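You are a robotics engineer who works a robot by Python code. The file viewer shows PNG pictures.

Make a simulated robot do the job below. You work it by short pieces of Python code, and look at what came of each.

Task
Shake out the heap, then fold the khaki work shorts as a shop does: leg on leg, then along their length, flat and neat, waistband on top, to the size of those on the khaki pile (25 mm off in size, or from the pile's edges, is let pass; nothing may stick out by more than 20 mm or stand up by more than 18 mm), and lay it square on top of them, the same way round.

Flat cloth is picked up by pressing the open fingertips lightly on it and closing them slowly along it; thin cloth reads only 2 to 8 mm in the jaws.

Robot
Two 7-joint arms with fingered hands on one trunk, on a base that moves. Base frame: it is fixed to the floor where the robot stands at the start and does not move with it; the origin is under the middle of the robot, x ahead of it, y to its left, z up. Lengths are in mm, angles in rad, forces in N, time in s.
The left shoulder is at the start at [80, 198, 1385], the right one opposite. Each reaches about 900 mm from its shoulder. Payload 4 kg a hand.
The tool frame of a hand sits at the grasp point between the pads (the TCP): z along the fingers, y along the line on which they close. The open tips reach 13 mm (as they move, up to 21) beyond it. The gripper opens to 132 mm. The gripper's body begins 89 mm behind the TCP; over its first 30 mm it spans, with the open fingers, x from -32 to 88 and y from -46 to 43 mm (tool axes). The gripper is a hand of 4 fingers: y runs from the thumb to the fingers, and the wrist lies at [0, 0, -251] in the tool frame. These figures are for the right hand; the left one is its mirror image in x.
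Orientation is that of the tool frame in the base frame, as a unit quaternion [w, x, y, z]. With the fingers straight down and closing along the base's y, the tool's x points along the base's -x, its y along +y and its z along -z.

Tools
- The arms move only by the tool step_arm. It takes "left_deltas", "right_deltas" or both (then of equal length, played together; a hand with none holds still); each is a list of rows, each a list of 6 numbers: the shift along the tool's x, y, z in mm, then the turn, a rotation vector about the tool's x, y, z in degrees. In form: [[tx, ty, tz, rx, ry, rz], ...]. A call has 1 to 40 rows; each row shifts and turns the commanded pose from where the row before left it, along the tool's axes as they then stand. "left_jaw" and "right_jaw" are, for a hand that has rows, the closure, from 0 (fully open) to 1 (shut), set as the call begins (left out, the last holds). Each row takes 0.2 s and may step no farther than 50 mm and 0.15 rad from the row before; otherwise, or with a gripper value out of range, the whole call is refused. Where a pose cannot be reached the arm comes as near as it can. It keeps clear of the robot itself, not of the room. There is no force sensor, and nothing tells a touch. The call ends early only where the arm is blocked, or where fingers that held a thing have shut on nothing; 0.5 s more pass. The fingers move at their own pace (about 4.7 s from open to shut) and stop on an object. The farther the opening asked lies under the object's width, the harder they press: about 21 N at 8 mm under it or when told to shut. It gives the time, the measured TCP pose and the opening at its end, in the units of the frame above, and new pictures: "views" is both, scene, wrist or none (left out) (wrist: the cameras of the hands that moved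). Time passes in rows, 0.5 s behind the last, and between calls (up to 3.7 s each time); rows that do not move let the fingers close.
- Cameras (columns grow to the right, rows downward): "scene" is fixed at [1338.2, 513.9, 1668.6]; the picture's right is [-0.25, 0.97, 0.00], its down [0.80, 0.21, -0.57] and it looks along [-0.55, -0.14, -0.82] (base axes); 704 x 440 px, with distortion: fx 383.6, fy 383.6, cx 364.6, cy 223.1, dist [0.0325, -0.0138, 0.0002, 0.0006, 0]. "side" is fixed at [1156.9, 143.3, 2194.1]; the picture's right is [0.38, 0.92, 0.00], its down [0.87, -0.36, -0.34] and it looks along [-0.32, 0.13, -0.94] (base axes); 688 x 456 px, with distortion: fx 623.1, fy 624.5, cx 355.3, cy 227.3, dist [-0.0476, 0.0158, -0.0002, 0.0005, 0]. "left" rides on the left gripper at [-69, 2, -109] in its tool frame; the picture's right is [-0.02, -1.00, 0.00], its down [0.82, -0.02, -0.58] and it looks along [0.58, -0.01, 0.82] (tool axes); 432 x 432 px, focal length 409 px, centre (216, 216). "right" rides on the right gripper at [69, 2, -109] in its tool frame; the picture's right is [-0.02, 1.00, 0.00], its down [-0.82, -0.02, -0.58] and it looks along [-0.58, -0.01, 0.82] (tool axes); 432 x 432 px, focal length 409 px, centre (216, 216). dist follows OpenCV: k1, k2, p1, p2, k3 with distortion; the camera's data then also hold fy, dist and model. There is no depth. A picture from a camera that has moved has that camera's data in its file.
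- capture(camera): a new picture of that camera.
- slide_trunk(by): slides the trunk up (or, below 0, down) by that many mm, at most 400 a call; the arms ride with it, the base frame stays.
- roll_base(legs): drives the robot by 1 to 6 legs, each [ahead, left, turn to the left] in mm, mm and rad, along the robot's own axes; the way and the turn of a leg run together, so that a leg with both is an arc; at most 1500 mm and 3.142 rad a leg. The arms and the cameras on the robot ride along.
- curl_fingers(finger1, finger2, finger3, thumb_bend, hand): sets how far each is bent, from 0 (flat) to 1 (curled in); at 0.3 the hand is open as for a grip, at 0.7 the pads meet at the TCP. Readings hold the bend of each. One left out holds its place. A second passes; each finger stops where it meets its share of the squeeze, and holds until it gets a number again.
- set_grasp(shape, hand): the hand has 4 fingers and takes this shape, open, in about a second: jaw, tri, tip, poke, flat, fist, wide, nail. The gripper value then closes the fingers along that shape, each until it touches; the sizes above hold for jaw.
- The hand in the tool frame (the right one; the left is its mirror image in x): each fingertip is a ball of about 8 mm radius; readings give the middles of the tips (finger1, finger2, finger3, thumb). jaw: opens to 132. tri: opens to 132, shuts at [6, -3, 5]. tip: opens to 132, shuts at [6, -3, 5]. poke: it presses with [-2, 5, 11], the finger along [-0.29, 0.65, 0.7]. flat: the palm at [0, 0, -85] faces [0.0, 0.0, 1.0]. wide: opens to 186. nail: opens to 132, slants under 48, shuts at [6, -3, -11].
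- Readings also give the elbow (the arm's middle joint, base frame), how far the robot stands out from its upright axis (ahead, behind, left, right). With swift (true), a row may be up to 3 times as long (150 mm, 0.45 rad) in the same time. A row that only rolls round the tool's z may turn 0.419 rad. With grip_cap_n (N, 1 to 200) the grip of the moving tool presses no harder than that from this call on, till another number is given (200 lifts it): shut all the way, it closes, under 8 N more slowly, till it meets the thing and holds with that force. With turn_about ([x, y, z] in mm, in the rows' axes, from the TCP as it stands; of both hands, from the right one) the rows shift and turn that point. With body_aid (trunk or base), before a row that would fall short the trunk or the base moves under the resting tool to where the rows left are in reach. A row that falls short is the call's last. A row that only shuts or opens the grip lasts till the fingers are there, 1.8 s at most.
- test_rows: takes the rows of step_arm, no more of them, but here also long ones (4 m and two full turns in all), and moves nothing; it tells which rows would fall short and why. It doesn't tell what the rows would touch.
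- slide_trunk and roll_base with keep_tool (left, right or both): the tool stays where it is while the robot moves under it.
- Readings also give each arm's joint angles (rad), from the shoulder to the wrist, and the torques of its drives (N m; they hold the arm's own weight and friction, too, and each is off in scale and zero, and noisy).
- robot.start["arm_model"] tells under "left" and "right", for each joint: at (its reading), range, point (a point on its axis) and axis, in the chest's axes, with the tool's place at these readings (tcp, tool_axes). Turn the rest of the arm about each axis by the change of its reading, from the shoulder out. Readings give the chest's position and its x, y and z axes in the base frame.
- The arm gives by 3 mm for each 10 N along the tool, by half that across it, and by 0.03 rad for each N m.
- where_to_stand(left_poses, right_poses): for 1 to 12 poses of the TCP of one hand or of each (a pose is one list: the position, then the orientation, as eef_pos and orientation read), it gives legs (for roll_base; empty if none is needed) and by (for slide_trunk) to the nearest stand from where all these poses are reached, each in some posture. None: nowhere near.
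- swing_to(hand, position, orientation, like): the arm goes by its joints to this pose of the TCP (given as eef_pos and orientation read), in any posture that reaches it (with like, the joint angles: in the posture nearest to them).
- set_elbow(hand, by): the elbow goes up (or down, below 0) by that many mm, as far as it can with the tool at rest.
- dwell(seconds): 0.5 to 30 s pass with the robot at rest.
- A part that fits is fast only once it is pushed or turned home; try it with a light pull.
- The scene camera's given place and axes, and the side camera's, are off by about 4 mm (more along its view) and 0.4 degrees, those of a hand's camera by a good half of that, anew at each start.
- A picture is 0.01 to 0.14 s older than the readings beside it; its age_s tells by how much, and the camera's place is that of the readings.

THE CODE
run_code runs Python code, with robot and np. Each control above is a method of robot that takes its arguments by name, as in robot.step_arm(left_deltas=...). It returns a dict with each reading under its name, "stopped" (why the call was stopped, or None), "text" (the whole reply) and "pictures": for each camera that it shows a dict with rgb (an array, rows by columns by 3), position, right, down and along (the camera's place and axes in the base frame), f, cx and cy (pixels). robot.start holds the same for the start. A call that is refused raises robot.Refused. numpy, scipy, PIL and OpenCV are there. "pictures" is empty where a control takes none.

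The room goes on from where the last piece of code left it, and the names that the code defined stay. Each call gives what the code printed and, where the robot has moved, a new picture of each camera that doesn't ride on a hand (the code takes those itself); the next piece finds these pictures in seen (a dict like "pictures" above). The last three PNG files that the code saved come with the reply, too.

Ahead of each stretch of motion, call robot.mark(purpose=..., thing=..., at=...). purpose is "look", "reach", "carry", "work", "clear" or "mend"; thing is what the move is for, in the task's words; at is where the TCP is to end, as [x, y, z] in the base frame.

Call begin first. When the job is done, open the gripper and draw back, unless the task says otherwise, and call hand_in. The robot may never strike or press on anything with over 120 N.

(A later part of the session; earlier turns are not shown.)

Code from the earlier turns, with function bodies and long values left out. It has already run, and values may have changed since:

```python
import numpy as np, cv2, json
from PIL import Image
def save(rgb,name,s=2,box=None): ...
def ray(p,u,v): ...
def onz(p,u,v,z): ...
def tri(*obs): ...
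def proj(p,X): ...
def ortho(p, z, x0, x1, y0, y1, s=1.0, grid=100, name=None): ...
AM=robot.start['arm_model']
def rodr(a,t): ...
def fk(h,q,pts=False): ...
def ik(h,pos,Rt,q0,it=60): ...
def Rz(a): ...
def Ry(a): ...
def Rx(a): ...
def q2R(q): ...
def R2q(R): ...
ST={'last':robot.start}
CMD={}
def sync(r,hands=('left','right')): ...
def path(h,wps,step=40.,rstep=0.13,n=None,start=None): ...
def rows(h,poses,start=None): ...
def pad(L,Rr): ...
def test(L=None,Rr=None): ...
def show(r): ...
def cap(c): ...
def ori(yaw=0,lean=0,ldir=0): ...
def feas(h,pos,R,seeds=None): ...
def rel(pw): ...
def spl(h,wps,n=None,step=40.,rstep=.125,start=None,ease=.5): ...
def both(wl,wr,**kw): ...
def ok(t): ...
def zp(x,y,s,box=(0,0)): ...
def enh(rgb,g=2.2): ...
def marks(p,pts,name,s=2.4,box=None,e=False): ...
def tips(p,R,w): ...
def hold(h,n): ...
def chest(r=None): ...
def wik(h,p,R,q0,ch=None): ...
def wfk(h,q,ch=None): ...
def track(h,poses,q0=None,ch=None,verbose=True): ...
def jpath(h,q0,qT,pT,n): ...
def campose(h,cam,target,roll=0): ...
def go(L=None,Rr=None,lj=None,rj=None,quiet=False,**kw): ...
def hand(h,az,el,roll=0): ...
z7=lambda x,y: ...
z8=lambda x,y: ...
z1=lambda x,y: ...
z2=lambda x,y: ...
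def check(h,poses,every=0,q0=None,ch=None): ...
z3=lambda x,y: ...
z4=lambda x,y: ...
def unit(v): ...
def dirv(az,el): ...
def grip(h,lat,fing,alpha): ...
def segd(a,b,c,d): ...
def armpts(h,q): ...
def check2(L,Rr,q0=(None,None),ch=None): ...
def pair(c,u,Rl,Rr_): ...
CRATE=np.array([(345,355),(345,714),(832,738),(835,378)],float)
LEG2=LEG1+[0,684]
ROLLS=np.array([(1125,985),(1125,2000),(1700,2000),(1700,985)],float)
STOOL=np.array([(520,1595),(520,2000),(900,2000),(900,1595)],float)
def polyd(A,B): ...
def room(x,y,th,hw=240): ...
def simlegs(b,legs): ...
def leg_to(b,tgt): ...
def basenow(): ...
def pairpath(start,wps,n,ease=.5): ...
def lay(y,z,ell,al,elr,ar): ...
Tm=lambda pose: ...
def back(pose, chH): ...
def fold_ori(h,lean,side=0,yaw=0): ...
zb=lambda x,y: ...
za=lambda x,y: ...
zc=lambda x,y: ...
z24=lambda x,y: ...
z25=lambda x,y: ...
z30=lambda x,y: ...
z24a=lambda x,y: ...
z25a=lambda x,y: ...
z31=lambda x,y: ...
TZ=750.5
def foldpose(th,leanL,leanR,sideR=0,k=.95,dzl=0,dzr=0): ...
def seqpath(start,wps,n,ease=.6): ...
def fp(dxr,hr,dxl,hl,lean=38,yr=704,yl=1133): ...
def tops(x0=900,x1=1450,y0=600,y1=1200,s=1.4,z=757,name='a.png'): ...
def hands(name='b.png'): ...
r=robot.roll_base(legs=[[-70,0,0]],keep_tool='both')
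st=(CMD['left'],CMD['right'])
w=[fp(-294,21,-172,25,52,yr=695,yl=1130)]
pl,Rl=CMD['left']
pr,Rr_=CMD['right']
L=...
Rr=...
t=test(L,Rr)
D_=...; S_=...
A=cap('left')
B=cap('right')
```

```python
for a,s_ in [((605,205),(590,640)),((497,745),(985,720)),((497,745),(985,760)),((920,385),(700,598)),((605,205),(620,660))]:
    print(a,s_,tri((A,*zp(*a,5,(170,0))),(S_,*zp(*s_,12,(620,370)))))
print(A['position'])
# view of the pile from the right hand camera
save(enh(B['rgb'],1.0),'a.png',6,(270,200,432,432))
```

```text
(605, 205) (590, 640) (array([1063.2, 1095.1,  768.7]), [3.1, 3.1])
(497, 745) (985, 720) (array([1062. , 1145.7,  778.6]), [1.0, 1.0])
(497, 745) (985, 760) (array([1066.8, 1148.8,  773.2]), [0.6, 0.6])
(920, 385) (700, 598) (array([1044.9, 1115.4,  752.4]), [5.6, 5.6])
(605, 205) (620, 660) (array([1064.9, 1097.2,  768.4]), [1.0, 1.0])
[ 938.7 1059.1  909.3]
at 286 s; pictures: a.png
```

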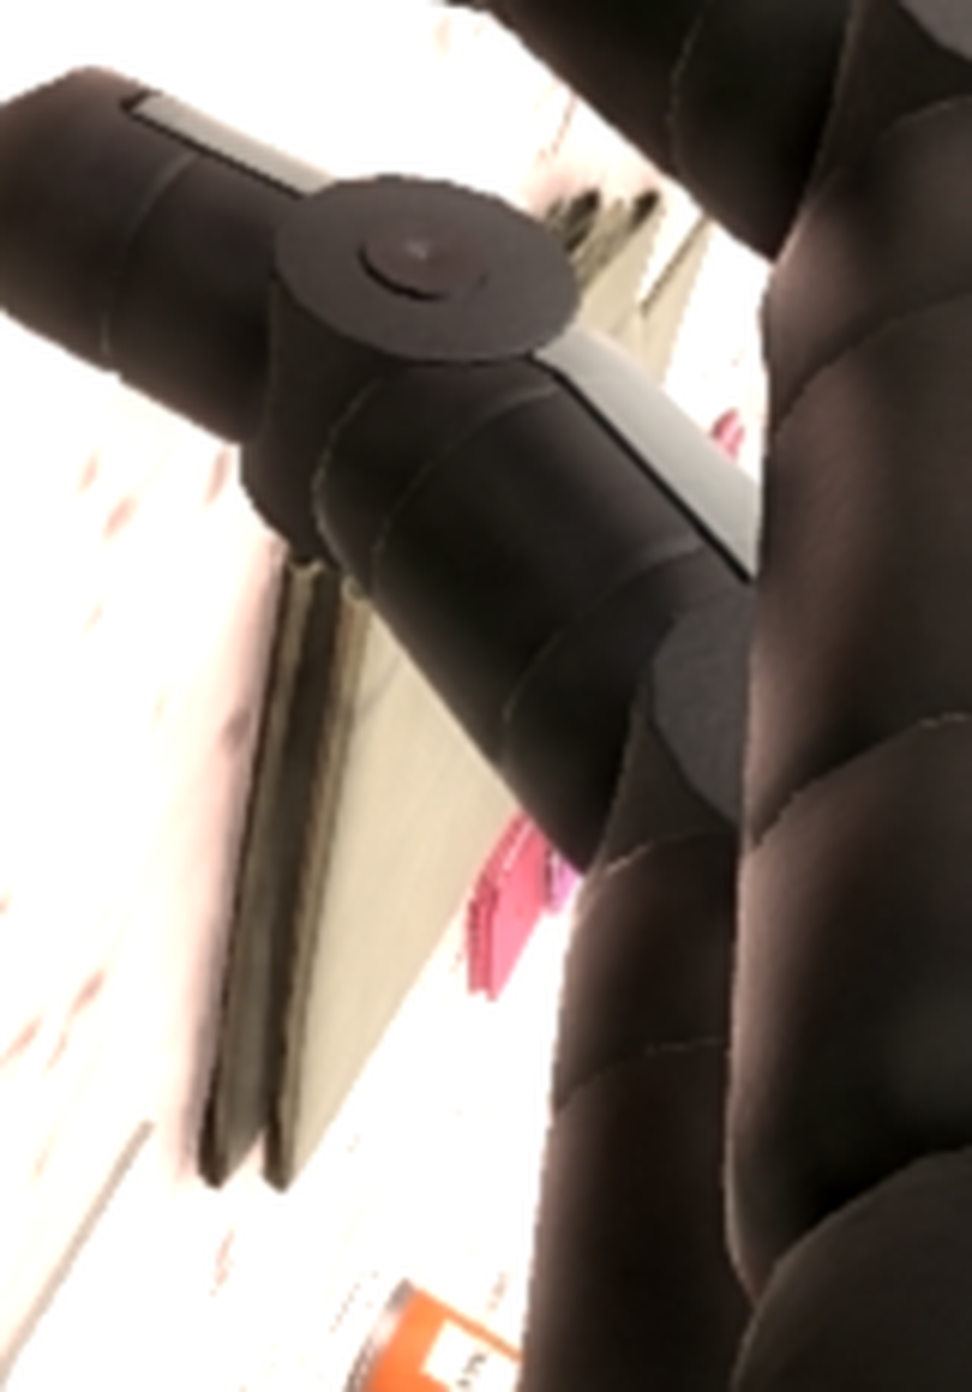

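```python
def tip_pose(h,R,tipc,half):
    # TCP for the lower tips' middle at tipc
    s=-1 if R[2,1]>0 else 1
    return (np.array(tipc,float)-R@np.array([0,s*half,5.]),R)
Rw=fold_ori('left',28);hf=8+132*.42/2
W_=[tip_pose('left',fold_ori('left',36),[1078,1123,806],hf),tip_pose('left',Rw,[1094,1122,784],hf),tip_pose('left',Rw,[1086,1122,769.5],hf)]
L=spl('left',W_,n=7)
L2=path('left',[(*tip_pose('left',Rw,[1066,1122,765],hf),2),(*tip_pose('left',Rw,[1050,1122,763.5],hf),2),(*tip_pose('left',Rw,[1036,1122,763.5],hf),2)],start=L[-1])
L3=spl('left',[tip_pose('left',Rw,[1024,1122,785],hf),(np.array([1040,1129,868.]),fold_ori('left',40))],n=4,start=L2[-1])
LL=L+L2+L3
print([p.round().tolist() for p,R in LL])
check('left',LL)
t=test(L=LL)
if ok(t):
    robot.mark(purpose='mend',thing='khaki work shorts',at=L2[-1][0].round().tolist())
    go(L=LL,lj=.58)
    D_,S_=tops();A=cap('left');save(enh(A['rgb'],1.2),'b.png',2.4)
```

```text
[[1042.0, 1128.0, 840.0], [1064.0, 1126.0, 839.0], [1085.0, 1124.0, 836.0], [1104.0, 1123.0, 831.0], [1118.0, 1122.0, 820.0], [1123.0, 1122.0, 805.0], [1115.0, 1122.0, 791.0], [1105.0, 1122.0, 788.0], [1095.0, 1122.0, 786.0], [1087.0, 1122.0, 785.0], [1079.0, 1122.0, 785.0], [1072.0, 1122.0, 785.0], [1065.0, 1122.0, 785.0], [1055.0, 1122.0, 801.0], [1047.0, 1123.0, 825.0], [1041.0, 1126.0, 850.0], [1040.0, 1129.0, 868.0]]
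left n 17 maxerr 0.3 elbow x min 140 j3 x min 13 wrist dist 391..521 j5 0.09..0.39 j6 -1.78..-1.44 j7 0.79..0.88 end [-0.37 -0.36  1.32  1.13  0.29 -1.73  0.86]
every row is in reach
left fingertips at the last pose, as now bent (base frame): [[1060.0, 1111.0, 879.0], [1061.0, 1147.0, 879.0], [1025.0, 1147.0, 850.0], [1026.0, 1111.0, 850.0]]
t 290.2 stopped None base [442.5, 1072.1, -0.002] chest [444.5, 1073.3, 1162.7]
  left [1040.0, 1129.2, 868.8] err [0.  0.2 0.8] 0.3 w 54.9 q [-0.38, -0.36, 1.33, 1.13, 0.28, -1.72, 0.86] elb [615.0, 1235.0, 940.0]
  right [913.3, 677.2, 832.1] err [ 0.7  0.2 -0.2] 0.3 w 29.6 q [0.8, -0.39, 0.57, 1.98, 1.14, -1.75, -0.1] elb [524.0, 875.0, 848.0]
at 290 s; pictures: scene, side, a.png, b.png
```

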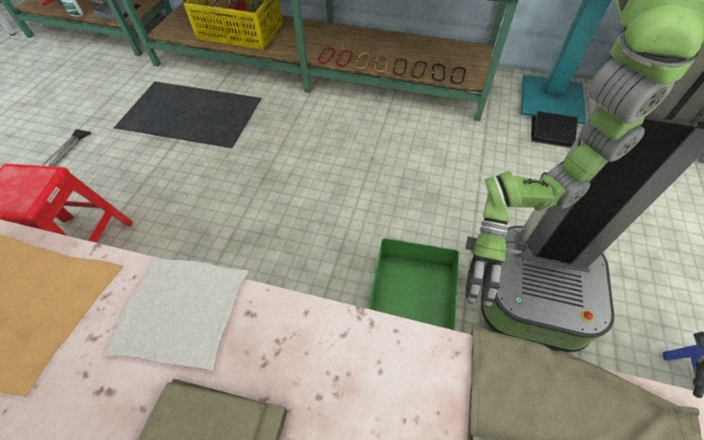

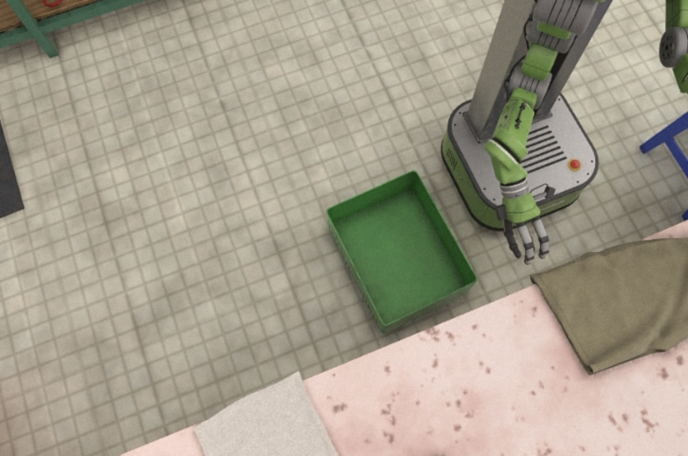

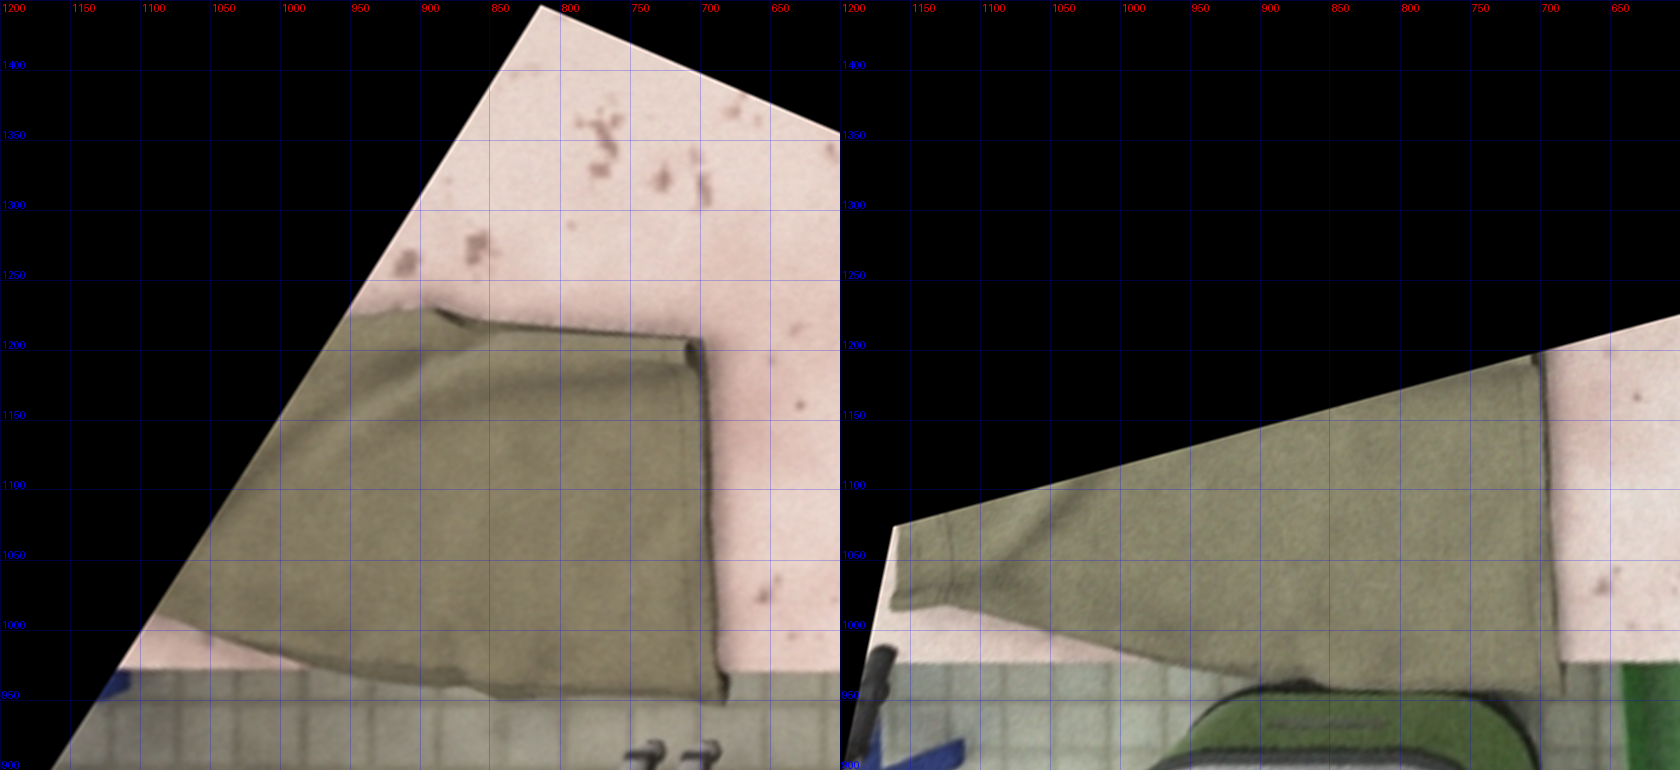

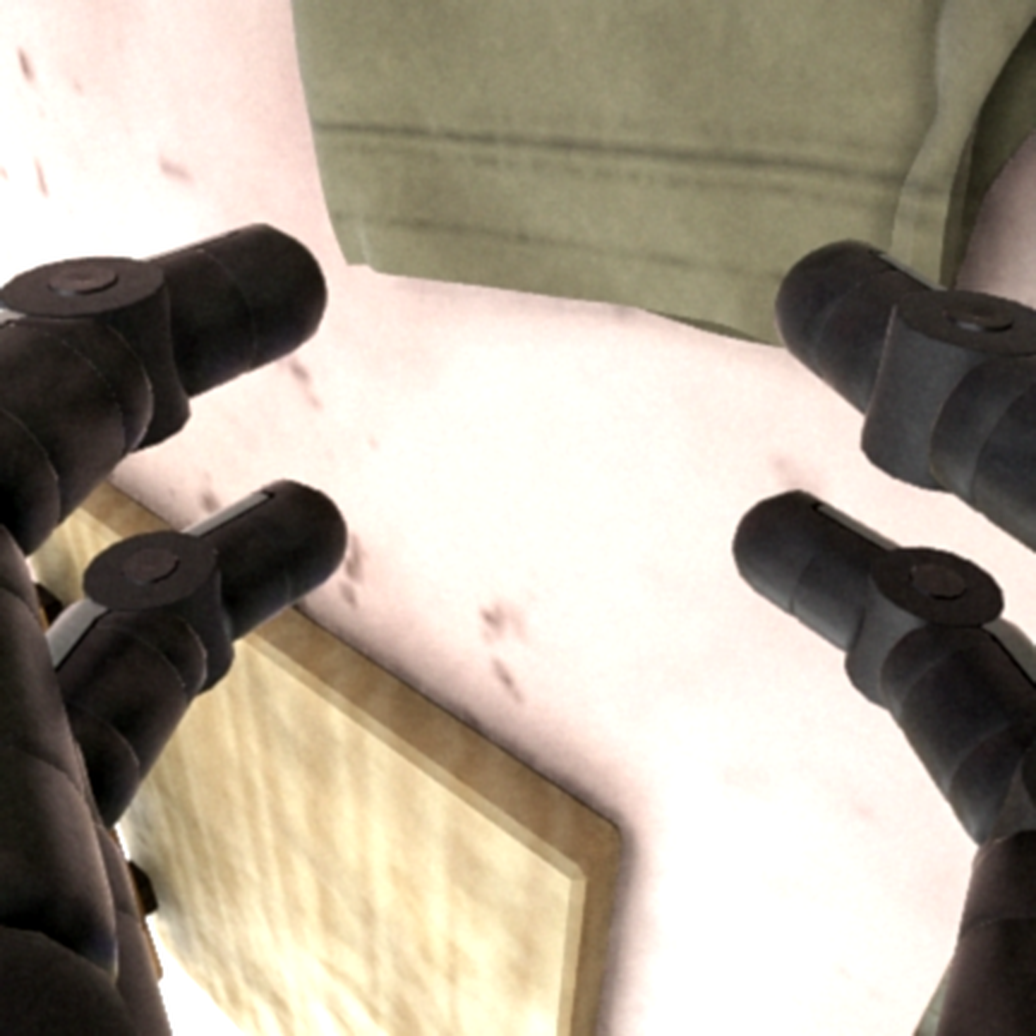

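```python
save(enh(A['rgb'],1.8),'a.png',7,(300,0,432,170))
save(enh(S_['rgb'],1.5),'b.png',12,(620,370,704,440))
for z in (757,762,767):
    print(z,[onz(A,*zp(x,y,2.4),z).round(0).tolist() for x,y in [(348,264),(295,5),(640,310),(780,345),(950,290),(975,210),(1030,145),(900,200),(318,126)]])
ortho(A,759,950,1300,1030,1250,3,grid=50,name='c.png');
```

```text
757 [[1205.0, 1173.0, 757.0], [1218.0, 1102.0, 757.0], [1095.0, 1157.0, 757.0], [1057.0, 1154.0, 757.0], [1024.0, 1132.0, 757.0], [1024.0, 1116.0, 757.0], [1018.0, 1103.0, 757.0], [1038.0, 1117.0, 757.0], [1213.0, 1133.0, 757.0]]
762 [[1199.0, 1170.0, 762.0], [1212.0, 1101.0, 762.0], [1092.0, 1154.0, 762.0], [1055.0, 1151.0, 762.0], [1023.0, 1130.0, 762.0], [1023.0, 1114.0, 762.0], [1017.0, 1102.0, 762.0], [1036.0, 1116.0, 762.0], [1207.0, 1131.0, 762.0]]
767 [[1193.0, 1168.0, 767.0], [1206.0, 1099.0, 767.0], [1089.0, 1152.0, 767.0], [1053.0, 1149.0, 767.0], [1021.0, 1128.0, 767.0], [1021.0, 1113.0, 767.0], [1016.0, 1101.0, 767.0], [1035.0, 1114.0, 767.0], [1201.0, 1129.0, 767.0]]
at 290 s; pictures: a.png, b.png, c.png
```

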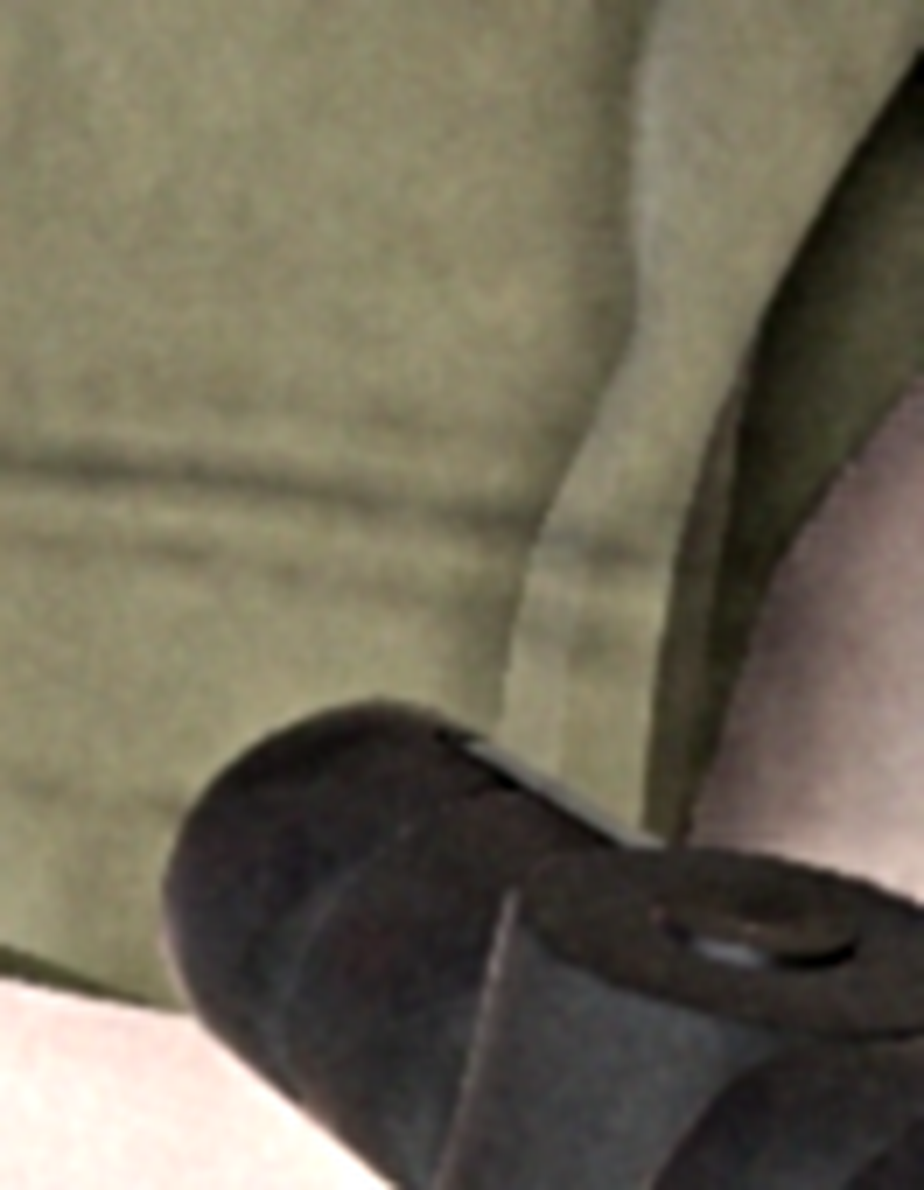

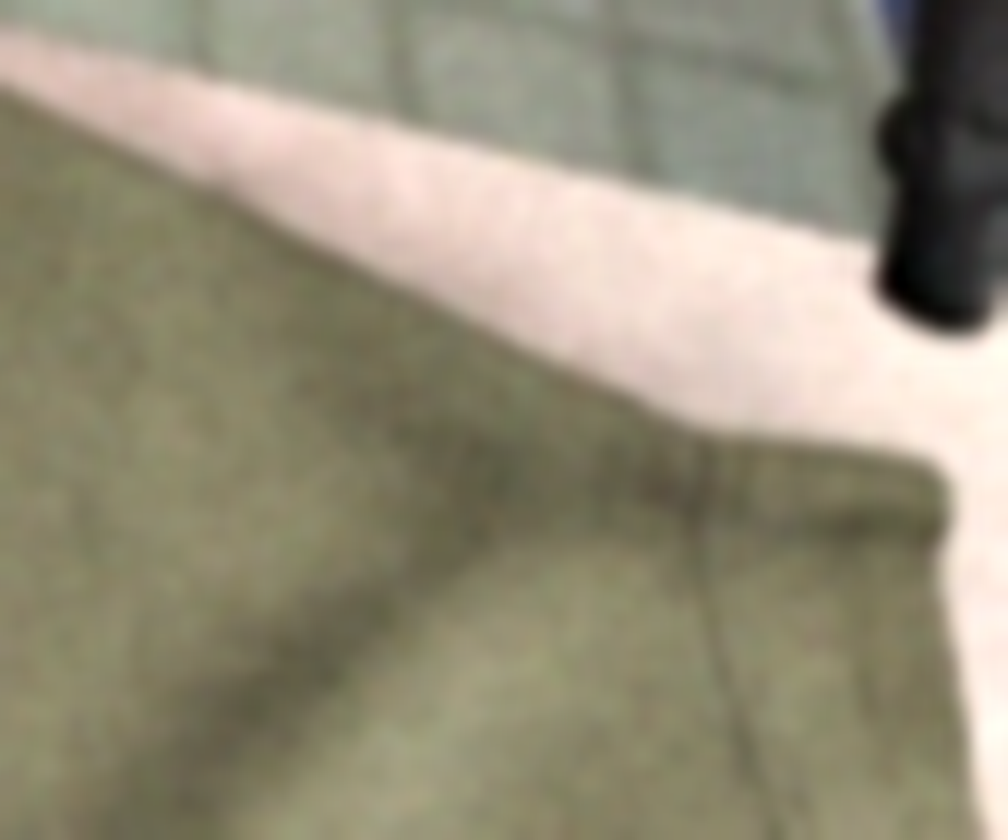

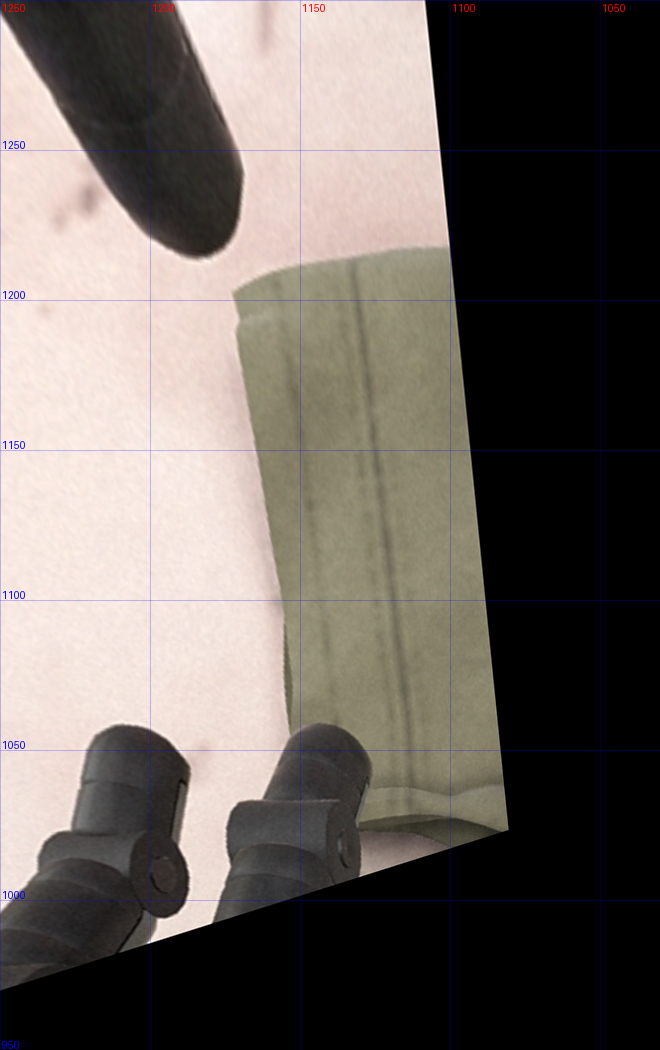

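```python
print(np.array(AM['left']['range']).round(2).tolist(),np.array(AM['right']['range']).round(2).tolist())
print(CRATE,LEG2,ROLLS,STOOL)
import time
```

```text
[[-1.87, 1.87], [-1.15, 2.16], [-0.45, 1.66], [0.03, 2.57], [-2.86, 2.86], [-2.86, 2.86], [-3.0, 3.0]] [[-1.87, 1.87], [-1.15, 2.16], [-0.45, 1.66], [0.03, 2.57], [-2.86, 2.86], [-2.86, 2.86], [-3.0, 3.0]]
[[345. 355.]
 [345. 714.]
 [832. 738.]
 [835. 378.]] [[1018.  738.]
 [1018.  802.]
 [1082.  802.]
 [1082.  738.]] [[1125.  985.]
 [1125. 2000.]
 [1700. 2000.]
 [1700.  985.]] [[ 520. 1595.]
 [ 520. 2000.]
 [ 900. 2000.]
 [ 900. 1595.]]
at 290 s; pictures: none, as the robot has not moved
```

```python
GO=np.array([1208.,1170.,0]);GA=4.0
def gpt(u,a,h,ga=None,O=None):
    ga=GA if ga is None else ga;O=GO if O is None else O
    return O+Rz(ga)@np.array([u,a,0.])+[0,0,TZ+h]
def gori(h,tilt,lean,ga=None):
    """tilt>0: top of the hand toward the robot (-u); lean>0: fingertips toward -a"""
    ga=GA if ga is None else ga
    f=dirv(-90,-90+lean)
    R=grip('left',[-1,0,0],f,-tilt) if h=='left' else grip('right',[1,0,0],f,tilt)
    return Rz(ga)@R
def padpose(h,pad_,R,sx):
    # sx: tool x of the gripping pad pair
    return (np.array(pad_,float)-R@np.array([sx,0,5.]),R)
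def wpose(a,h,lean,tl=15,tr=38,ul=-22,ur=-164,du=0,leanr=None):
    Rl=gori('left',tl,lean);Rr_=gori('right',tr,lean if leanr is None else leanr)
    return padpose('left',gpt(ul+du,a,h),Rl,-18),padpose('right',gpt(ur+du,a-6,h),Rr_,-18)
def camgap(L,Rr):
    out=[]
    for (pl,Rl),(pr,Rr_) in zip(L,Rr):
        def pts(p,R,s):
            P_=[([s*69,2,-109],20),([s*45,0,-112],14)]+[([x,y,z],10) for x in(-18,18) for y,z in[(0,5),(30,-18),(-30,-18),(48,-55),(-48,-55)]]+[([0,y,z],36) for y in(-12,12) for z in(-110,-140)]+[([0,0,z],42) for z in(-175,-210,-251)]
            return np.array([p+R@np.array(a,float) for a,r in P_]),np.array([r for a,r in P_])
        a,ra=pts(pl,Rl,-1);b,rb=pts(pr,Rr_,1)
        out.append((np.linalg.norm(a[:,None]-b[None],axis=2)-ra[:,None]-rb[None]).min())
    return np.array(out)
def chH(b,z): return (np.array([b[0],b[1],z],float)+Rz(b[2])@np.array([2,1,0.]),Rz(b[2]))
def evalpair(poses,ch,q0=None):
    res={}
    Qs=[]
    for k,h in enumerate(('left','right')):
        q=np.array(ST['last'][h+'_joint angles']) if q0 is None else q0[k];Q=[];E=[]
        for P_ in poses:
            q,e=wik(h,*P_[k],q,ch);Q.append(q);E.append(e)
        Q=np.array(Q);PS=np.array([fk(h,q,True)[2] for q in Q]);wd=np.linalg.norm(PS[:,5]-PS[:,1],axis=1)
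        rg=np.array(AM[h]['range']);mg=np.minimum(Q-rg[:,0],rg[:,1]-Q).min()
        res[h]=dict(err=round(max(E),1),elb=int(PS[:,3,0].min()),wd=(int(wd.min()),int(wd.max())),mg=round(float(mg),2),j6=(round(Q[:,5].min(),2),round(Q[:,5].max(),2)))
        Qs.append(Q)
    gap=min(min(segd(a[i],a[i+1],b[j],b[j+1]) for i in range(3) for j in range(5)) for a,b in[(armpts('left',x),armpts('right',y)) for x,y in zip(*Qs)]+[(armpts('right',y),armpts('left',x)) for x,y in zip(*Qs)])
    res['gap']=int(gap);res['Q']=[Qs[0][-1],Qs[1][-1]]
    res['ok']=all(res[h]['err']<2 and res[h]['elb']>=90 and res[h]['wd'][0]>270 and res[h]['wd'][1]<625 and res[h]['mg']>.03 and res[h]['j6'][1]<0 for h in('left','right')) and gap>110
    return res
P0=wpose(-25,12,0)
print([p.round() for p,R in P0],[R.round(2) for p,R in P0],camgap([P0[0]],[P0[1]]))
first=[wpose(-25,90,0),wpose(-25,12,0),wpose(-110,110,15),wpose(-220,225,25)]
t0=time.time()
for th in(-25,-38,-50):
  for bx in(560,620,680):
    for by in(1130,1200,1270):
      for z in (1163,1250):
        r_=evalpair(first,chH((bx,by,th),z))
        if r_['ok']: print(th,bx,by,z,r_['left'],r_['right'],r_['gap'],min(room(bx,by,np.radians(th)).values()))
print(time.time()-t0)
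```

```text
[array([1204., 1145.,  772.]), array([1058., 1128.,  778.])] [array([[ 0.96,  0.07,  0.26],
       [ 0.07, -1.  ,  0.02],
       [ 0.26,  0.  , -0.97]]), array([[ 0.79,  0.07,  0.61],
       [ 0.05, -1.  ,  0.04],
       [ 0.62,  0.  , -0.79]])] [40.02077758]
-25 560 1200 1250 {'err': np.float64(0.5), 'elb': 240, 'wd': (495, 525), 'mg': 0.58, 'j6': (np.float64(-2.02), np.float64(-1.78))} {'err': np.float64(0.1), 'elb': 129, 'wd': (370, 466), 'mg': 0.68, 'j6': (np.float64(-1.99), np.float64(-1.37))} 116 101
-25 560 1270 1163 {'err': np.float64(0.4), 'elb': 277, 'wd': (508, 563), 'mg': 0.41, 'j6': (np.float64(-2.22), np.float64(-1.94))} {'err': np.float64(0.3), 'elb': 135, 'wd': (363, 404), 'mg': 0.59, 'j6': (np.float64(-2.21), np.float64(-1.64))} 131 38
-25 560 1270 1250 {'err': np.float64(0.4), 'elb': 273, 'wd': (527, 563), 'mg': 0.47, 'j6': (np.float64(-1.96), np.float64(-1.73))} {'err': np.float64(0.1), 'elb': 122, 'wd': (372, 451), 'mg': 0.81, 'j6': (np.float64(-1.94), np.float64(-1.36))} 142 38
-25 620 1200 1163 {'err': np.float64(0.4), 'elb': 198, 'wd': (422, 472), 'mg': 0.24, 'j6': (np.float64(-2.38), np.float64(-2.15))} {'err': np.float64(0.1), 'elb': 100, 'wd': (302, 372), 'mg': 0.45, 'j6': (np.float64(-2.35), np.float64(-1.7))} 114 78
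-38 560 1270 1163 {'err': np.float64(0.4), 'elb': 237, 'wd': (464, 516), 'mg': 0.37, 'j6': (np.float64(-2.32), np.float64(-2.09))} {'err': np.float64(0.4), 'elb': 157, 'wd': (411, 446), 'mg': 0.66, 'j6': (np.float64(-2.09), np.float64(-1.59))} 120 -1
-38 560 1270 1250 {'err': np.float64(0.4), 'elb': 229, 'wd': (485, 516), 'mg': 0.54, 'j6': (np.float64(-2.05), np.float64(-1.81))} {'err': np.float64(0.4), 'elb': 147, 'wd': (419, 489), 'mg': 0.87, 'j6': (np.float64(-1.85), np.float64(-1.32))} 132 -1
-38 620 1200 1250 {'err': np.float64(0.3), 'elb': 144, 'wd': (404, 440), 'mg': 0.33, 'j6': (np.float64(-2.14), np.float64(-1.89))} {'err': np.float64(0.1), 'elb': 109, 'wd': (358, 454), 'mg': 0.68, 'j6': (np.float64(-1.99), np.float64(-1.38))} 113 58
-38 620 1270 1163 {'err': np.float64(0.4), 'elb': 191, 'wd': (414, 471), 'mg': 0.22, 'j6': (np.float64(-2.41), np.float64(-2.18))} {'err': np.float64(0.1), 'elb': 117, 'wd': (352, 392), 'mg': 0.53, 'j6': (np.float64(-2.2), np.float64(-1.64))} 129 -1
-38 620 1270 1250 {'err': np.float64(0.3), 'elb': 180, 'wd': (438, 471), 'mg': 0.41, 'j6': (np.float64(-2.12), np.float64(-1.88))} {'err': np.float64(0.1), 'elb': 106, 'wd': (361, 441), 'mg': 0.78, 'j6': (np.float64(-1.94), np.float64(-1.36))} 140 -1
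-50 560 1270 1250 {'err': np.float64(0.4), 'elb': 186, 'wd': (451, 484), 'mg': 0.48, 'j6': (np.float64(-2.1), np.float64(-1.85))} {'err': np.float64(0.3), 'elb': 158, 'wd': (462, 522), 'mg': 0.91, 'j6': (np.float64(-1.76), np.float64(-1.26))} 118 -1
-50 620 1270 1163 {'err': np.float64(0.5), 'elb': 153, 'wd': (377, 430), 'mg': 0.16, 'j6': (np.float64(-2.47), np.float64(-2.23))} {'err': np.float64(0.4), 'elb': 131, 'wd': (396, 427), 'mg': 0.59, 'j6': (np.float64(-2.1), np.float64(-1.6))} 118 -1
-50 620 1270 1250 {'err': np.float64(0.3), 'elb': 140, 'wd': (403, 439), 'mg': 0.35, 'j6': (np.float64(-2.16), np.float64(-1.91))} {'err': np.float64(0.4), 'elb': 123, 'wd': (404, 472), 'mg': 0.82, 'j6': (np.float64(-1.86), np.float64(-1.33))} 129 -1
-50 680 1270 1163 {'err': np.float64(0.1), 'elb': 109, 'wd': (329, 387), 'mg': 0.07, 'j6': (np.float64(-2.53), np.float64(-2.29))} {'err': np.float64(0.1), 'elb': 98, 'wd': (337, 374), 'mg': 0.47, 'j6': (np.float64(-2.2), np.float64(-1.63))} 130 -1
0.761847972869873
at 290 s; pictures: none, as the robot has not moved
```

```python
def sh(r_): return ' '.join('%s e%.0f elb%d wd%s'%(h[0],r_[h]['err'],r_[h]['elb'],r_[h]['wd']) for h in('left','right'))+' gap %d'%r_['gap']
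print('--- end stands')
for le in (-30,-15,0):
  second=[wpose(-300,235,10),wpose(-400,170,le*.4),wpose(-480,80,le*.8),wpose(-530,28,le)]
  for th in(-25,-38,-50,-65,-80):
    for bx in(600,660,720,780):
      for by in(1020,1060,1100):
        rm=min(room(bx,by,np.radians(th)).values())
        if rm<15: continue
        for z in (1100,1163,1250):
          r_=evalpair(second,chH((bx,by,th),z))
          if r_['ok']: print(le,th,bx,by,z,sh(r_),rm)
```

```text
--- end stands
0 -65 600 1060 1250 l e0 elb169 wd(378, 605) r e0 elb171 wd(468, 619) gap 111 20
0 -65 660 1060 1250 l e0 elb139 wd(324, 571) r e0 elb149 wd(409, 574) gap 121 17
0 -65 660 1100 1250 l e0 elb158 wd(346, 602) r e0 elb164 wd(413, 595) gap 135 57
code5:30: RuntimeWarning: divide by zero encountered in scalar divide
  dq*=min(1,.3/np.abs(dq).max())
at 290 s; pictures: none, as the robot has not moved
```

```python
import warnings;warnings.filterwarnings('ignore')
t0=time.time()
for S in (100,150,200,250):
  for le in (-25,-10):
    aa=-280+S
    seq=[wpose(-25,90,0),wpose(-25,12,0),wpose(-25+(aa+25)*.3,110,15),wpose(aa+20,235,10),wpose(aa-120,170,le*.4),wpose(aa-200,80,le*.8),wpose(aa-250,28,le)]
    n=0;best=[]
    for th in(-15,-25,-38,-50,-62):
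      for bx in(560,600,640,680):
        for by in(1080,1120,1160,1200):
          rm=min(room(bx,by,np.radians(th)).values())
          if rm<15: continue
          for z in (1163,1250):
            r_=evalpair(seq,chH((bx,by,th),z))
            sc=min(min(r_[h]['elb']-85,630-r_[h]['wd'][1],r_[h]['wd'][0]-265,100-20*r_[h]['err']) for h in('left','right'))
            sc=min(sc,r_['gap']-95)
            best.append((sc,th,bx,by,z,sh(r_),rm))
    best.sort(key=lambda x:-x[0])
    print(S,le);[print('   ',b) for b in best[:3]]
print(time.time()-t0)
```

```text
100 -25
    (-70, -62, 680, 1120, 1250, 'l e0 elb52 wd(269, 632) r e0 elb83 wd(376, 586) gap 25', 70)
    (-72, -62, 640, 1120, 1250, 'l e3 elb70 wd(307, 646) r e0 elb90 wd(415, 613) gap 23', 72)
    (-83, -62, 640, 1080, 1250, 'l e0 elb74 wd(298, 620) r e0 elb79 wd(423, 592) gap 12', 32)
100 -10
    (-24, -38, 680, 1120, 1250, 'l e5 elb61 wd(316, 646) r e0 elb90 wd(311, 471) gap 84', 51)
    (-37, -50, 680, 1160, 1250, 'l e0 elb48 wd(300, 644) r e0 elb92 wd(337, 529) gap 87', 93)
    (-40, -62, 680, 1160, 1250, 'l e0 elb45 wd(285, 605) r e0 elb90 wd(371, 568) gap 57', 110)
150 -25
    (-46, -50, 680, 1120, 1250, 'l e0 elb44 wd(272, 630) r e0 elb89 wd(358, 518) gap 49', 53)
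    (np.float64(-46.0), -62, 680, 1200, 1250, 'l e7 elb45 wd(278, 645) r e0 elb95 wd(368, 601) gap 80', 70)
    (-47, -50, 640, 1120, 1250, 'l e2 elb74 wd(311, 646) r e0 elb100 wd(395, 546) gap 48', 55)
150 -10
    (-13, -38, 680, 1160, 1250, 'l e0 elb74 wd(321, 643) r e0 elb86 wd(311, 464) gap 104', 90)
    (-16, -50, 640, 1200, 1250, 'l e6 elb92 wd(340, 646) r e0 elb107 wd(374, 549) gap 100', 57)
    (-18, -50, 640, 1160, 1250, 'l e0 elb81 wd(324, 622) r e0 elb105 wd(383, 529) gap 77', 95)
200 -25
    (-26, -38, 680, 1120, 1250, 'l e0 elb61 wd(284, 629) r e0 elb90 wd(319, 457) gap 69', 51)
    (-29, -50, 640, 1160, 1250, 'l e0 elb81 wd(305, 640) r e0 elb104 wd(395, 539) gap 66', 95)
    (-29, -50, 680, 1200, 1250, 'l e4 elb56 wd(280, 646) r e0 elb91 wd(344, 531) gap 98', 57)
200 -10
    (-4, -50, 640, 1200, 1250, 'l e0 elb88 wd(317, 613) r e0 elb107 wd(382, 522) gap 91', 57)
    (-6, -38, 640, 1160, 1250, 'l e0 elb105 wd(334, 623) r e0 elb102 wd(355, 468) gap 89', 92)
    (-6, -38, 680, 1200, 1250, 'l e0 elb82 wd(315, 634) r e0 elb79 wd(312, 457) gap 119', 58)
250 -25
    (-16, -38, 680, 1200, 1250, 'l e4 elb75 wd(290, 646) r e0 elb79 wd(318, 468) gap 100', 58)
    (-19, -50, 640, 1200, 1250, 'l e0 elb84 wd(299, 630) r e0 elb107 wd(396, 532) gap 76', 57)
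    (-20, -38, 680, 1160, 1250, 'l e0 elb65 wd(278, 620) r e0 elb86 wd(316, 451) gap 79', 90)
250 -10
    (-2, -38, 640, 1200, 1250, 'l e0 elb110 wd(328, 614) r e0 elb98 wd(351, 462) gap 93', 58)
    (-5, -25, 640, 1160, 1250, 'l e0 elb138 wd(354, 629) r e0 elb85 wd(307, 423) gap 90', 107)
    (-6, -38, 600, 1200, 1250, 'l e0 elb144 wd(366, 636) r e0 elb120 wd(389, 492) gap 89', 58)
60.12905311584473
at 290 s; pictures: none, as the robot has not moved
```

```python
D_=cap('side');S_=cap('scene')
Image.fromarray(np.hstack([ortho(D_,756,920,1270,640,800,3.2,grid=50),ortho(S_,756,920,1270,640,800,3.2,grid=50)])).save('a.png')
def hpose(a,h,lean,tl=10,tr=25,ul=-68,ur=-258):
    Rl=gori('left',tl,lean);Rr_=gori('right',tr,lean)
    return padpose('left',gpt(ul,a,h),Rl,-18),padpose('right',gpt(ur,a,h),Rr_,-18)
res=[]
for tl,tr in((8,22),(15,32),(22,42)):
    seq=[hpose(-441,80,0,tl,tr),hpose(-441,10,0,tl,tr),hpose(-340,125,0,tl,tr),hpose(-220,135,22,tl,tr),hpose(-120,26,45,tl,tr)]
    print(tl,tr,camgap([s[0] for s in seq],[s[1] for s in seq]).round())
    for th in(-15,-25,-38,-50,-62):
      for bx in(560,600,640,680):
        for by in(1060,1090,1120,1160):
          rm=min(room(bx,by,np.radians(th)).values())
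          if rm<15: continue
          for z in (1163,1250):
            r_=evalpair(seq,chH((bx,by,th),z))
            sc=min(min(r_[h]['elb']-85,630-r_[h]['wd'][1],r_[h]['wd'][0]-265,100-20*r_[h]['err']) for h in('left','right'))
            sc=min(sc,r_['gap']-105)
            res.append((sc,tl,tr,th,bx,by,z,sh(r_),rm))
res.sort(key=lambda x:-x[0])
for b in res[:14]: print(b)
```

```text
8 22 [52. 52. 52. 52. 52.]
15 32 [68. 68. 68. 68. 68.]
22 42 [66. 66. 66. 66. 66.]
(-31, 22, 42, -62, 560, 1060, 1250, 'l e0 elb79 wd(331, 541) r e0 elb57 wd(430, 562) gap 74', 16)
(-32, 22, 42, -38, 600, 1160, 1163, 'l e0 elb53 wd(350, 645) r e0 elb84 wd(279, 428) gap 100', 94)
(-33, 15, 32, -62, 640, 1090, 1250, 'l e0 elb57 wd(289, 529) r e0 elb59 wd(379, 519) gap 72', 42)
(-33, 22, 42, -38, 600, 1120, 1250, 'l e0 elb52 wd(371, 640) r e0 elb74 wd(325, 483) gap 91', 54)
(-35, 22, 42, -62, 600, 1090, 1250, 'l e0 elb64 wd(303, 540) r e0 elb65 wd(389, 522) gap 70', 44)
(-36, 8, 22, -62, 680, 1090, 1250, 'l e0 elb49 wd(279, 522) r e0 elb54 wd(375, 519) gap 78', 40)
(-36, 22, 42, -38, 560, 1090, 1250, 'l e0 elb84 wd(389, 637) r e0 elb92 wd(366, 520) gap 69', 26)
(-37, 22, 42, -25, 600, 1090, 1163, 'l e0 elb74 wd(369, 634) r e0 elb74 wd(253, 427) gap 68', 39)
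(-38, 15, 32, -50, 600, 1160, 1250, 'l e0 elb65 wd(375, 641) r e0 elb88 wd(374, 520) gap 67', 97)
(-39, 15, 32, -62, 560, 1060, 1250, 'l e0 elb81 wd(355, 554) r e0 elb53 wd(457, 586) gap 66', 16)
(-40, 15, 32, -38, 640, 1160, 1163, 'l e0 elb45 wd(337, 637) r e0 elb84 wd(271, 414) gap 84', 92)
(-41, 22, 42, -50, 600, 1160, 1250, 'l e0 elb44 wd(357, 631) r e0 elb83 wd(351, 509) gap 85', 97)
(-42, 8, 22, -62, 640, 1090, 1250, 'l e0 elb76 wd(314, 543) r e0 elb55 wd(411, 545) gap 63', 42)
(-42, 15, 32, -38, 640, 1120, 1250, 'l e0 elb43 wd(358, 631) r e0 elb78 wd(314, 480) gap 63', 52)
at 290 s; pictures: a.png
```

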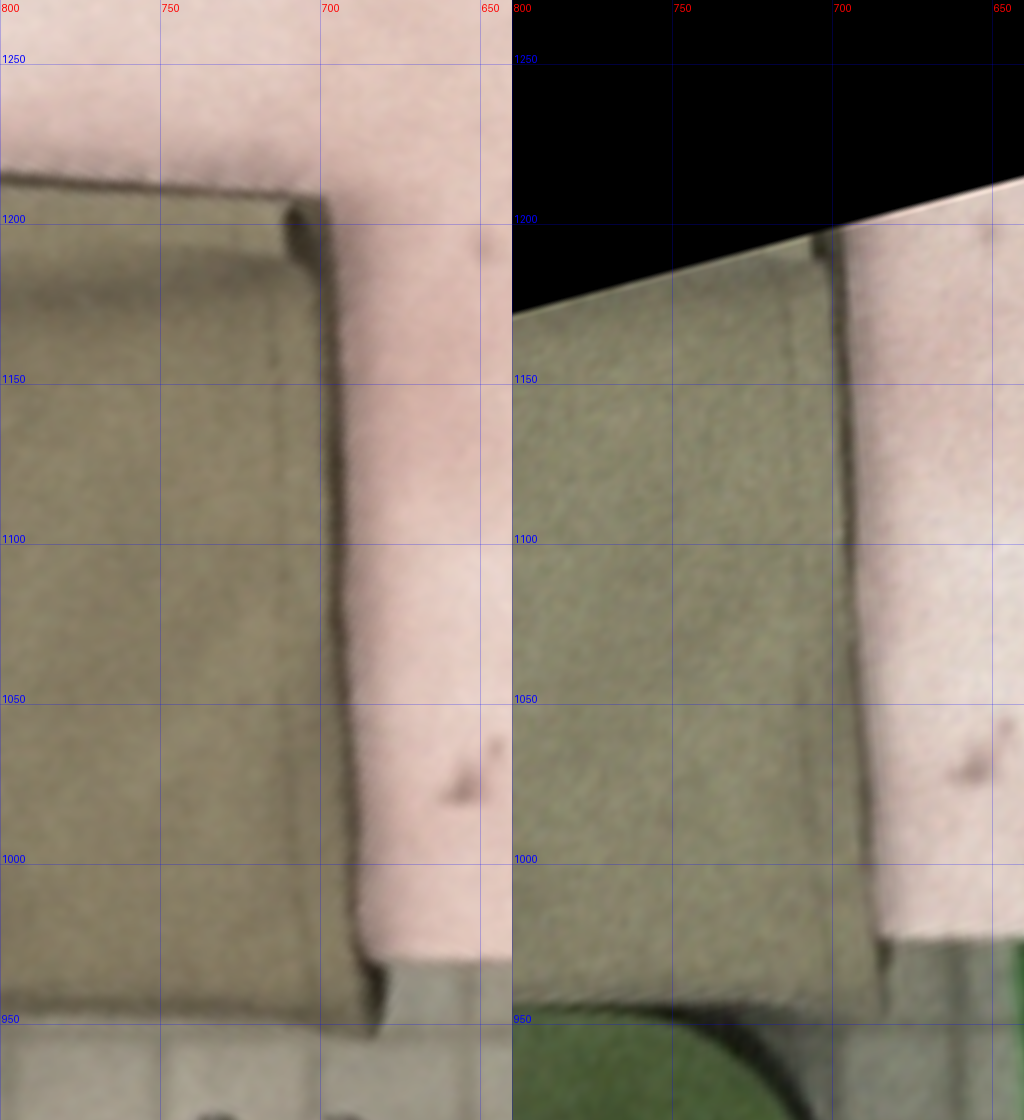

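```python
def hpose(a,h,lean,tl=10,tr=25,ul=-72,ur=-250):
    Rl=gori('left',tl,lean);Rr_=gori('right',tr,lean)
    return padpose('left',gpt(ul,a,h),Rl,-18),padpose('right',gpt(ur,a+3,h),Rr_,-18)
def score(r_):
    sc=min(min(r_[h]['elb']-85,630-r_[h]['wd'][1],r_[h]['wd'][0]-265,100-20*r_[h]['err']) for h in('left','right'))
    return min(sc,r_['gap']-105)
for tl,tr in((5,20),(12,28),(20,40)):
  for nm,seq,bys in (('start',[hpose(-441,80,0,tl,tr),hpose(-441,10,0,tl,tr),hpose(-340,130,0,tl,tr)],(1060,1090,1120,1160)),('end',[hpose(-220,135,20,tl,tr),hpose(-120,26,42,tl,tr),hpose(-80,80,42,tl,tr)],(1160,1200,1240,1280))):
    res=[]
    for th in(-15,-25,-38,-50,-62):
      for bx in(480,520,560,600,640,680,720):
        for by in bys:
          rm=min(room(bx,by,np.radians(th)).values())
          if rm<15: continue
          for z in (1163,1250):
            r_=evalpair(seq,chH((bx,by,th),z))
            res.append((round(score(r_)),th,bx,by,z,sh(r_),rm))
    res.sort(key=lambda x:-x[0])
    print(tl,tr,nm,camgap([seq[0][0]],[seq[0][1]]).round())
    for b in res[:5]: print('   ',b)
```

```text
5 20 start [40.]
    (79, -62, 680, 1160, 1163, 'l e0 elb231 wd(443, 550) r e0 elb201 wd(413, 496) gap 184', 110)
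    (76, -62, 680, 1120, 1250, 'l e0 elb190 wd(426, 548) r e0 elb167 wd(413, 509) gap 181', 70)
    (74, -62, 720, 1160, 1163, 'l e1 elb217 wd(420, 531) r e0 elb178 wd(378, 466) gap 192', 80)
    (73, -50, 680, 1120, 1163, 'l e0 elb240 wd(451, 557) r e0 elb163 wd(353, 432) gap 183', 53)
    (69, -62, 720, 1160, 1250, 'l e0 elb200 wd(434, 561) r e0 elb163 wd(395, 502) gap 198', 80)
5 20 end [40.]
    (16, -25, 560, 1280, 1163, 'l e0 elb222 wd(464, 578) r e0 elb123 wd(354, 412) gap 121', 29)
    (15, -15, 560, 1280, 1163, 'l e0 elb252 wd(497, 615) r e0 elb103 wd(318, 382) gap 124', 54)
    (9, -25, 600, 1240, 1163, 'l e0 elb173 wd(415, 522) r e0 elb104 wd(311, 395) gap 114', 48)
    (7, -25, 560, 1280, 1250, 'l e0 elb213 wd(497, 590) r e0 elb115 wd(375, 461) gap 112', 29)
    (6, -25, 520, 1280, 1163, 'l e0 elb256 wd(499, 608) r e0 elb151 wd(393, 445) gap 111', 45)
12 28 start [51.]
    (79, -62, 680, 1160, 1163, 'l e0 elb221 wd(427, 538) r e0 elb187 wd(386, 476) gap 184', 110)
    (79, -62, 720, 1160, 1163, 'l e0 elb207 wd(407, 521) r e0 elb164 wd(351, 449) gap 190', 80)
    (70, -62, 640, 1160, 1163, 'l e0 elb241 wd(450, 557) r e0 elb208 wd(421, 506) gap 175', 110)
    (69, -62, 640, 1120, 1250, 'l e0 elb198 wd(434, 555) r e0 elb171 wd(424, 521) gap 174', 72)
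    (67, -62, 680, 1120, 1163, 'l e0 elb196 wd(394, 504) r e0 elb168 wd(368, 453) gap 172', 70)
12 28 end [51.]
    (20, -25, 520, 1280, 1163, 'l e0 elb231 wd(474, 587) r e0 elb127 wd(363, 419) gap 125', 45)
    (15, -25, 520, 1280, 1250, 'l e0 elb223 wd(507, 599) r e0 elb118 wd(386, 469) gap 120', 45)
    (15, -25, 560, 1280, 1163, 'l e0 elb198 wd(439, 558) r e0 elb100 wd(324, 387) gap 135', 29)
    (13, -25, 560, 1240, 1163, 'l e0 elb183 wd(425, 531) r e0 elb106 wd(319, 401) gap 118', 65)
    (10, -25, 480, 1280, 1163, 'l e0 elb265 wd(509, 617) r e0 elb155 wd(402, 452) gap 115', 62)
20 40 start [62.]
    (76, -62, 680, 1160, 1163, 'l e0 elb210 wd(412, 527) r e0 elb161 wd(353, 457) gap 183', 110)
    (71, -62, 640, 1160, 1163, 'l e0 elb229 wd(432, 544) r e0 elb184 wd(386, 484) gap 176', 110)
    (67, -62, 600, 1120, 1250, 'l e0 elb204 wd(441, 563) r e0 elb165 wd(429, 531) gap 172', 74)
    (64, -62, 600, 1160, 1163, 'l e0 elb249 wd(455, 563) r e0 elb205 wd(420, 512) gap 169', 110)
    (61, -62, 640, 1120, 1163, 'l e0 elb201 wd(400, 511) r e0 elb165 wd(368, 461) gap 166', 72)
20 40 end [61.]
    (33, -25, 480, 1280, 1163, 'l e0 elb239 wd(483, 594) r e0 elb118 wd(364, 420) gap 140', 62)
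    (24, -38, 480, 1280, 1163, 'l e0 elb195 wd(444, 548) r e0 elb138 wd(412, 457) gap 129', 33)
    (22, -25, 480, 1280, 1250, 'l e0 elb231 wd(516, 608) r e0 elb111 wd(393, 473) gap 140', 62)
    (20, -38, 480, 1280, 1250, 'l e0 elb185 wd(480, 562) r e0 elb132 wd(437, 507) gap 125', 33)
    (18, -15, 480, 1240, 1163, 'l e0 elb256 wd(502, 606) r e0 elb103 wd(323, 402) gap 127', 113)
at 290 s; pictures: none, as the robot has not moved
```

```python
def hpose(a,h,lean,tl=10,tr=25,ul=-72,ur=-250,du=0):
    Rl=gori('left',tl,lean);Rr_=gori('right',tr,lean)
    return padpose('left',gpt(ul+du,a,h),Rl,-18),padpose('right',gpt(ur+du,a+3,h),Rr_,-18)
t0=time.time()
for S in (130,170,210):
  for tl,tr in((8,24),(18,36)):
    seq=[hpose(-441,80,0,tl,tr),hpose(-441,10,0,tl,tr),hpose(-290-S,150,0,tl,tr,du=25),hpose(-220-S,135,20,tl,tr,du=25),hpose(-120-S,26,40,tl,tr,du=25),hpose(-245-S,12,0,tl,tr,ul=-25,ur=-262,du=25)]
    res=[]
    for th in(-38,-46,-54,-62):
      for bx in(600,640,680):
        for by in (1120,1150,1180,1210):
          rm=min(room(bx,by,np.radians(th)).values())
          if rm<15: continue
          for z in (1163,):
            r_=evalpair(seq,chH((bx,by,th),z))
            res.append((round(score(r_)),th,bx,by,z,sh(r_),rm))
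    res.sort(key=lambda x:-x[0])
    print(S,tl,tr)
    for b in res[:3]: print('   ',b)
print(time.time()-t0)
```

```text
130 8 24
    (23, -54, 640, 1180, 1163, 'l e0 elb109 wd(387, 607) r e0 elb118 wd(406, 499) gap 135', 80)
    (20, -46, 640, 1150, 1163, 'l e0 elb117 wd(393, 610) r e0 elb111 wd(370, 454) gap 131', 82)
    (19, -62, 640, 1210, 1163, 'l e0 elb104 wd(383, 605) r e0 elb125 wd(444, 545) gap 136', 60)
130 18 36
    (21, -46, 600, 1120, 1163, 'l e0 elb106 wd(385, 588) r e0 elb106 wd(363, 443) gap 129', 54)
    (21, -54, 600, 1180, 1163, 'l e0 elb110 wd(390, 609) r e0 elb115 wd(405, 503) gap 149', 80)
    (20, -62, 600, 1210, 1163, 'l e0 elb105 wd(386, 608) r e0 elb124 wd(444, 549) gap 151', 60)
170 8 24
    (31, -54, 640, 1150, 1163, 'l e0 elb116 wd(393, 597) r e0 elb120 wd(411, 486) gap 139', 89)
    (28, -46, 640, 1120, 1163, 'l e0 elb125 wd(399, 602) r e0 elb113 wd(375, 440) gap 136', 52)
    (26, -62, 640, 1180, 1163, 'l e0 elb111 wd(389, 595) r e0 elb128 wd(449, 534) gap 141', 90)
170 18 36
    (31, -54, 600, 1150, 1163, 'l e0 elb117 wd(396, 599) r e0 elb118 wd(411, 486) gap 153', 91)
    (27, -62, 600, 1180, 1163, 'l e0 elb112 wd(392, 596) r e0 elb128 wd(451, 531) gap 155', 90)
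    (24, -46, 600, 1120, 1163, 'l e0 elb126 wd(402, 603) r e0 elb109 wd(374, 443) gap 150', 54)
210 8 24
    (26, -62, 640, 1150, 1163, 'l e0 elb117 wd(396, 604) r e0 elb132 wd(452, 542) gap 145', 102)
    (23, -54, 640, 1120, 1163, 'l e0 elb123 wd(399, 607) r e0 elb123 wd(417, 494) gap 143', 59)
    (22, -54, 680, 1150, 1163, 'l e0 elb109 wd(384, 607) r e0 elb107 wd(391, 481) gap 168', 87)
210 18 36
    (25, -62, 600, 1150, 1163, 'l e0 elb118 wd(399, 605) r e0 elb132 wd(454, 539) gap 158', 104)
    (21, -54, 600, 1120, 1163, 'l e0 elb124 wd(402, 609) r e0 elb121 wd(417, 491) gap 157', 61)
    (21, -62, 640, 1180, 1163, 'l e0 elb106 wd(385, 607) r e0 elb119 wd(423, 529) gap 183', 90)
12.47808313369751
at 290 s; pictures: none, as the robot has not moved
```

```python
b=basenow();print(b)
tg=(632,1150,np.radians(-52))
lg=[leg_to(b,tg)];print(lg,simlegs(b,lg))
robot.mark(purpose='reach',thing='khaki work shorts',at=hpose(-441,10,0)[0][0].round().tolist())
r=robot.roll_base(legs=lg);ST['last']=r;sync(r);show(r)
D_,S_=tops(x0=880,x1=1430)
A,B=hands()
```

```text
[ 4.42500000e+02  1.07210000e+03 -2.69999344e-03]
[[140.71743383055207, 158.62775814514825, -0.9048712175980227]] (array([ 6.320040e+02,  1.150002e+03, -9.080000e-01]), {'crate': 82, 'leg1': 787, 'leg2': 272, 'rolls': 156, 'stool': 105})
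t 293.1 stopped None base [637.2, 1152.1, -0.915] chest [635.3, 1149.1, 1162.7]
  left [1041.1, 710.1, 869.5] err [0. 0. 0.] 0.0 w 54.9 q [-0.38, -0.37, 1.33, 1.14, 0.28, -1.72, 0.86] elb [867.0, 1112.0, 940.0]
  right [605.7, 536.1, 832.5] err [0. 0. 0.] 0.0 w 29.6 q [0.8, -0.39, 0.57, 1.98, 1.15, -1.75, -0.1] elb [527.0, 965.0, 849.0]
at 293 s; pictures: scene, side, a.png, b.png
```

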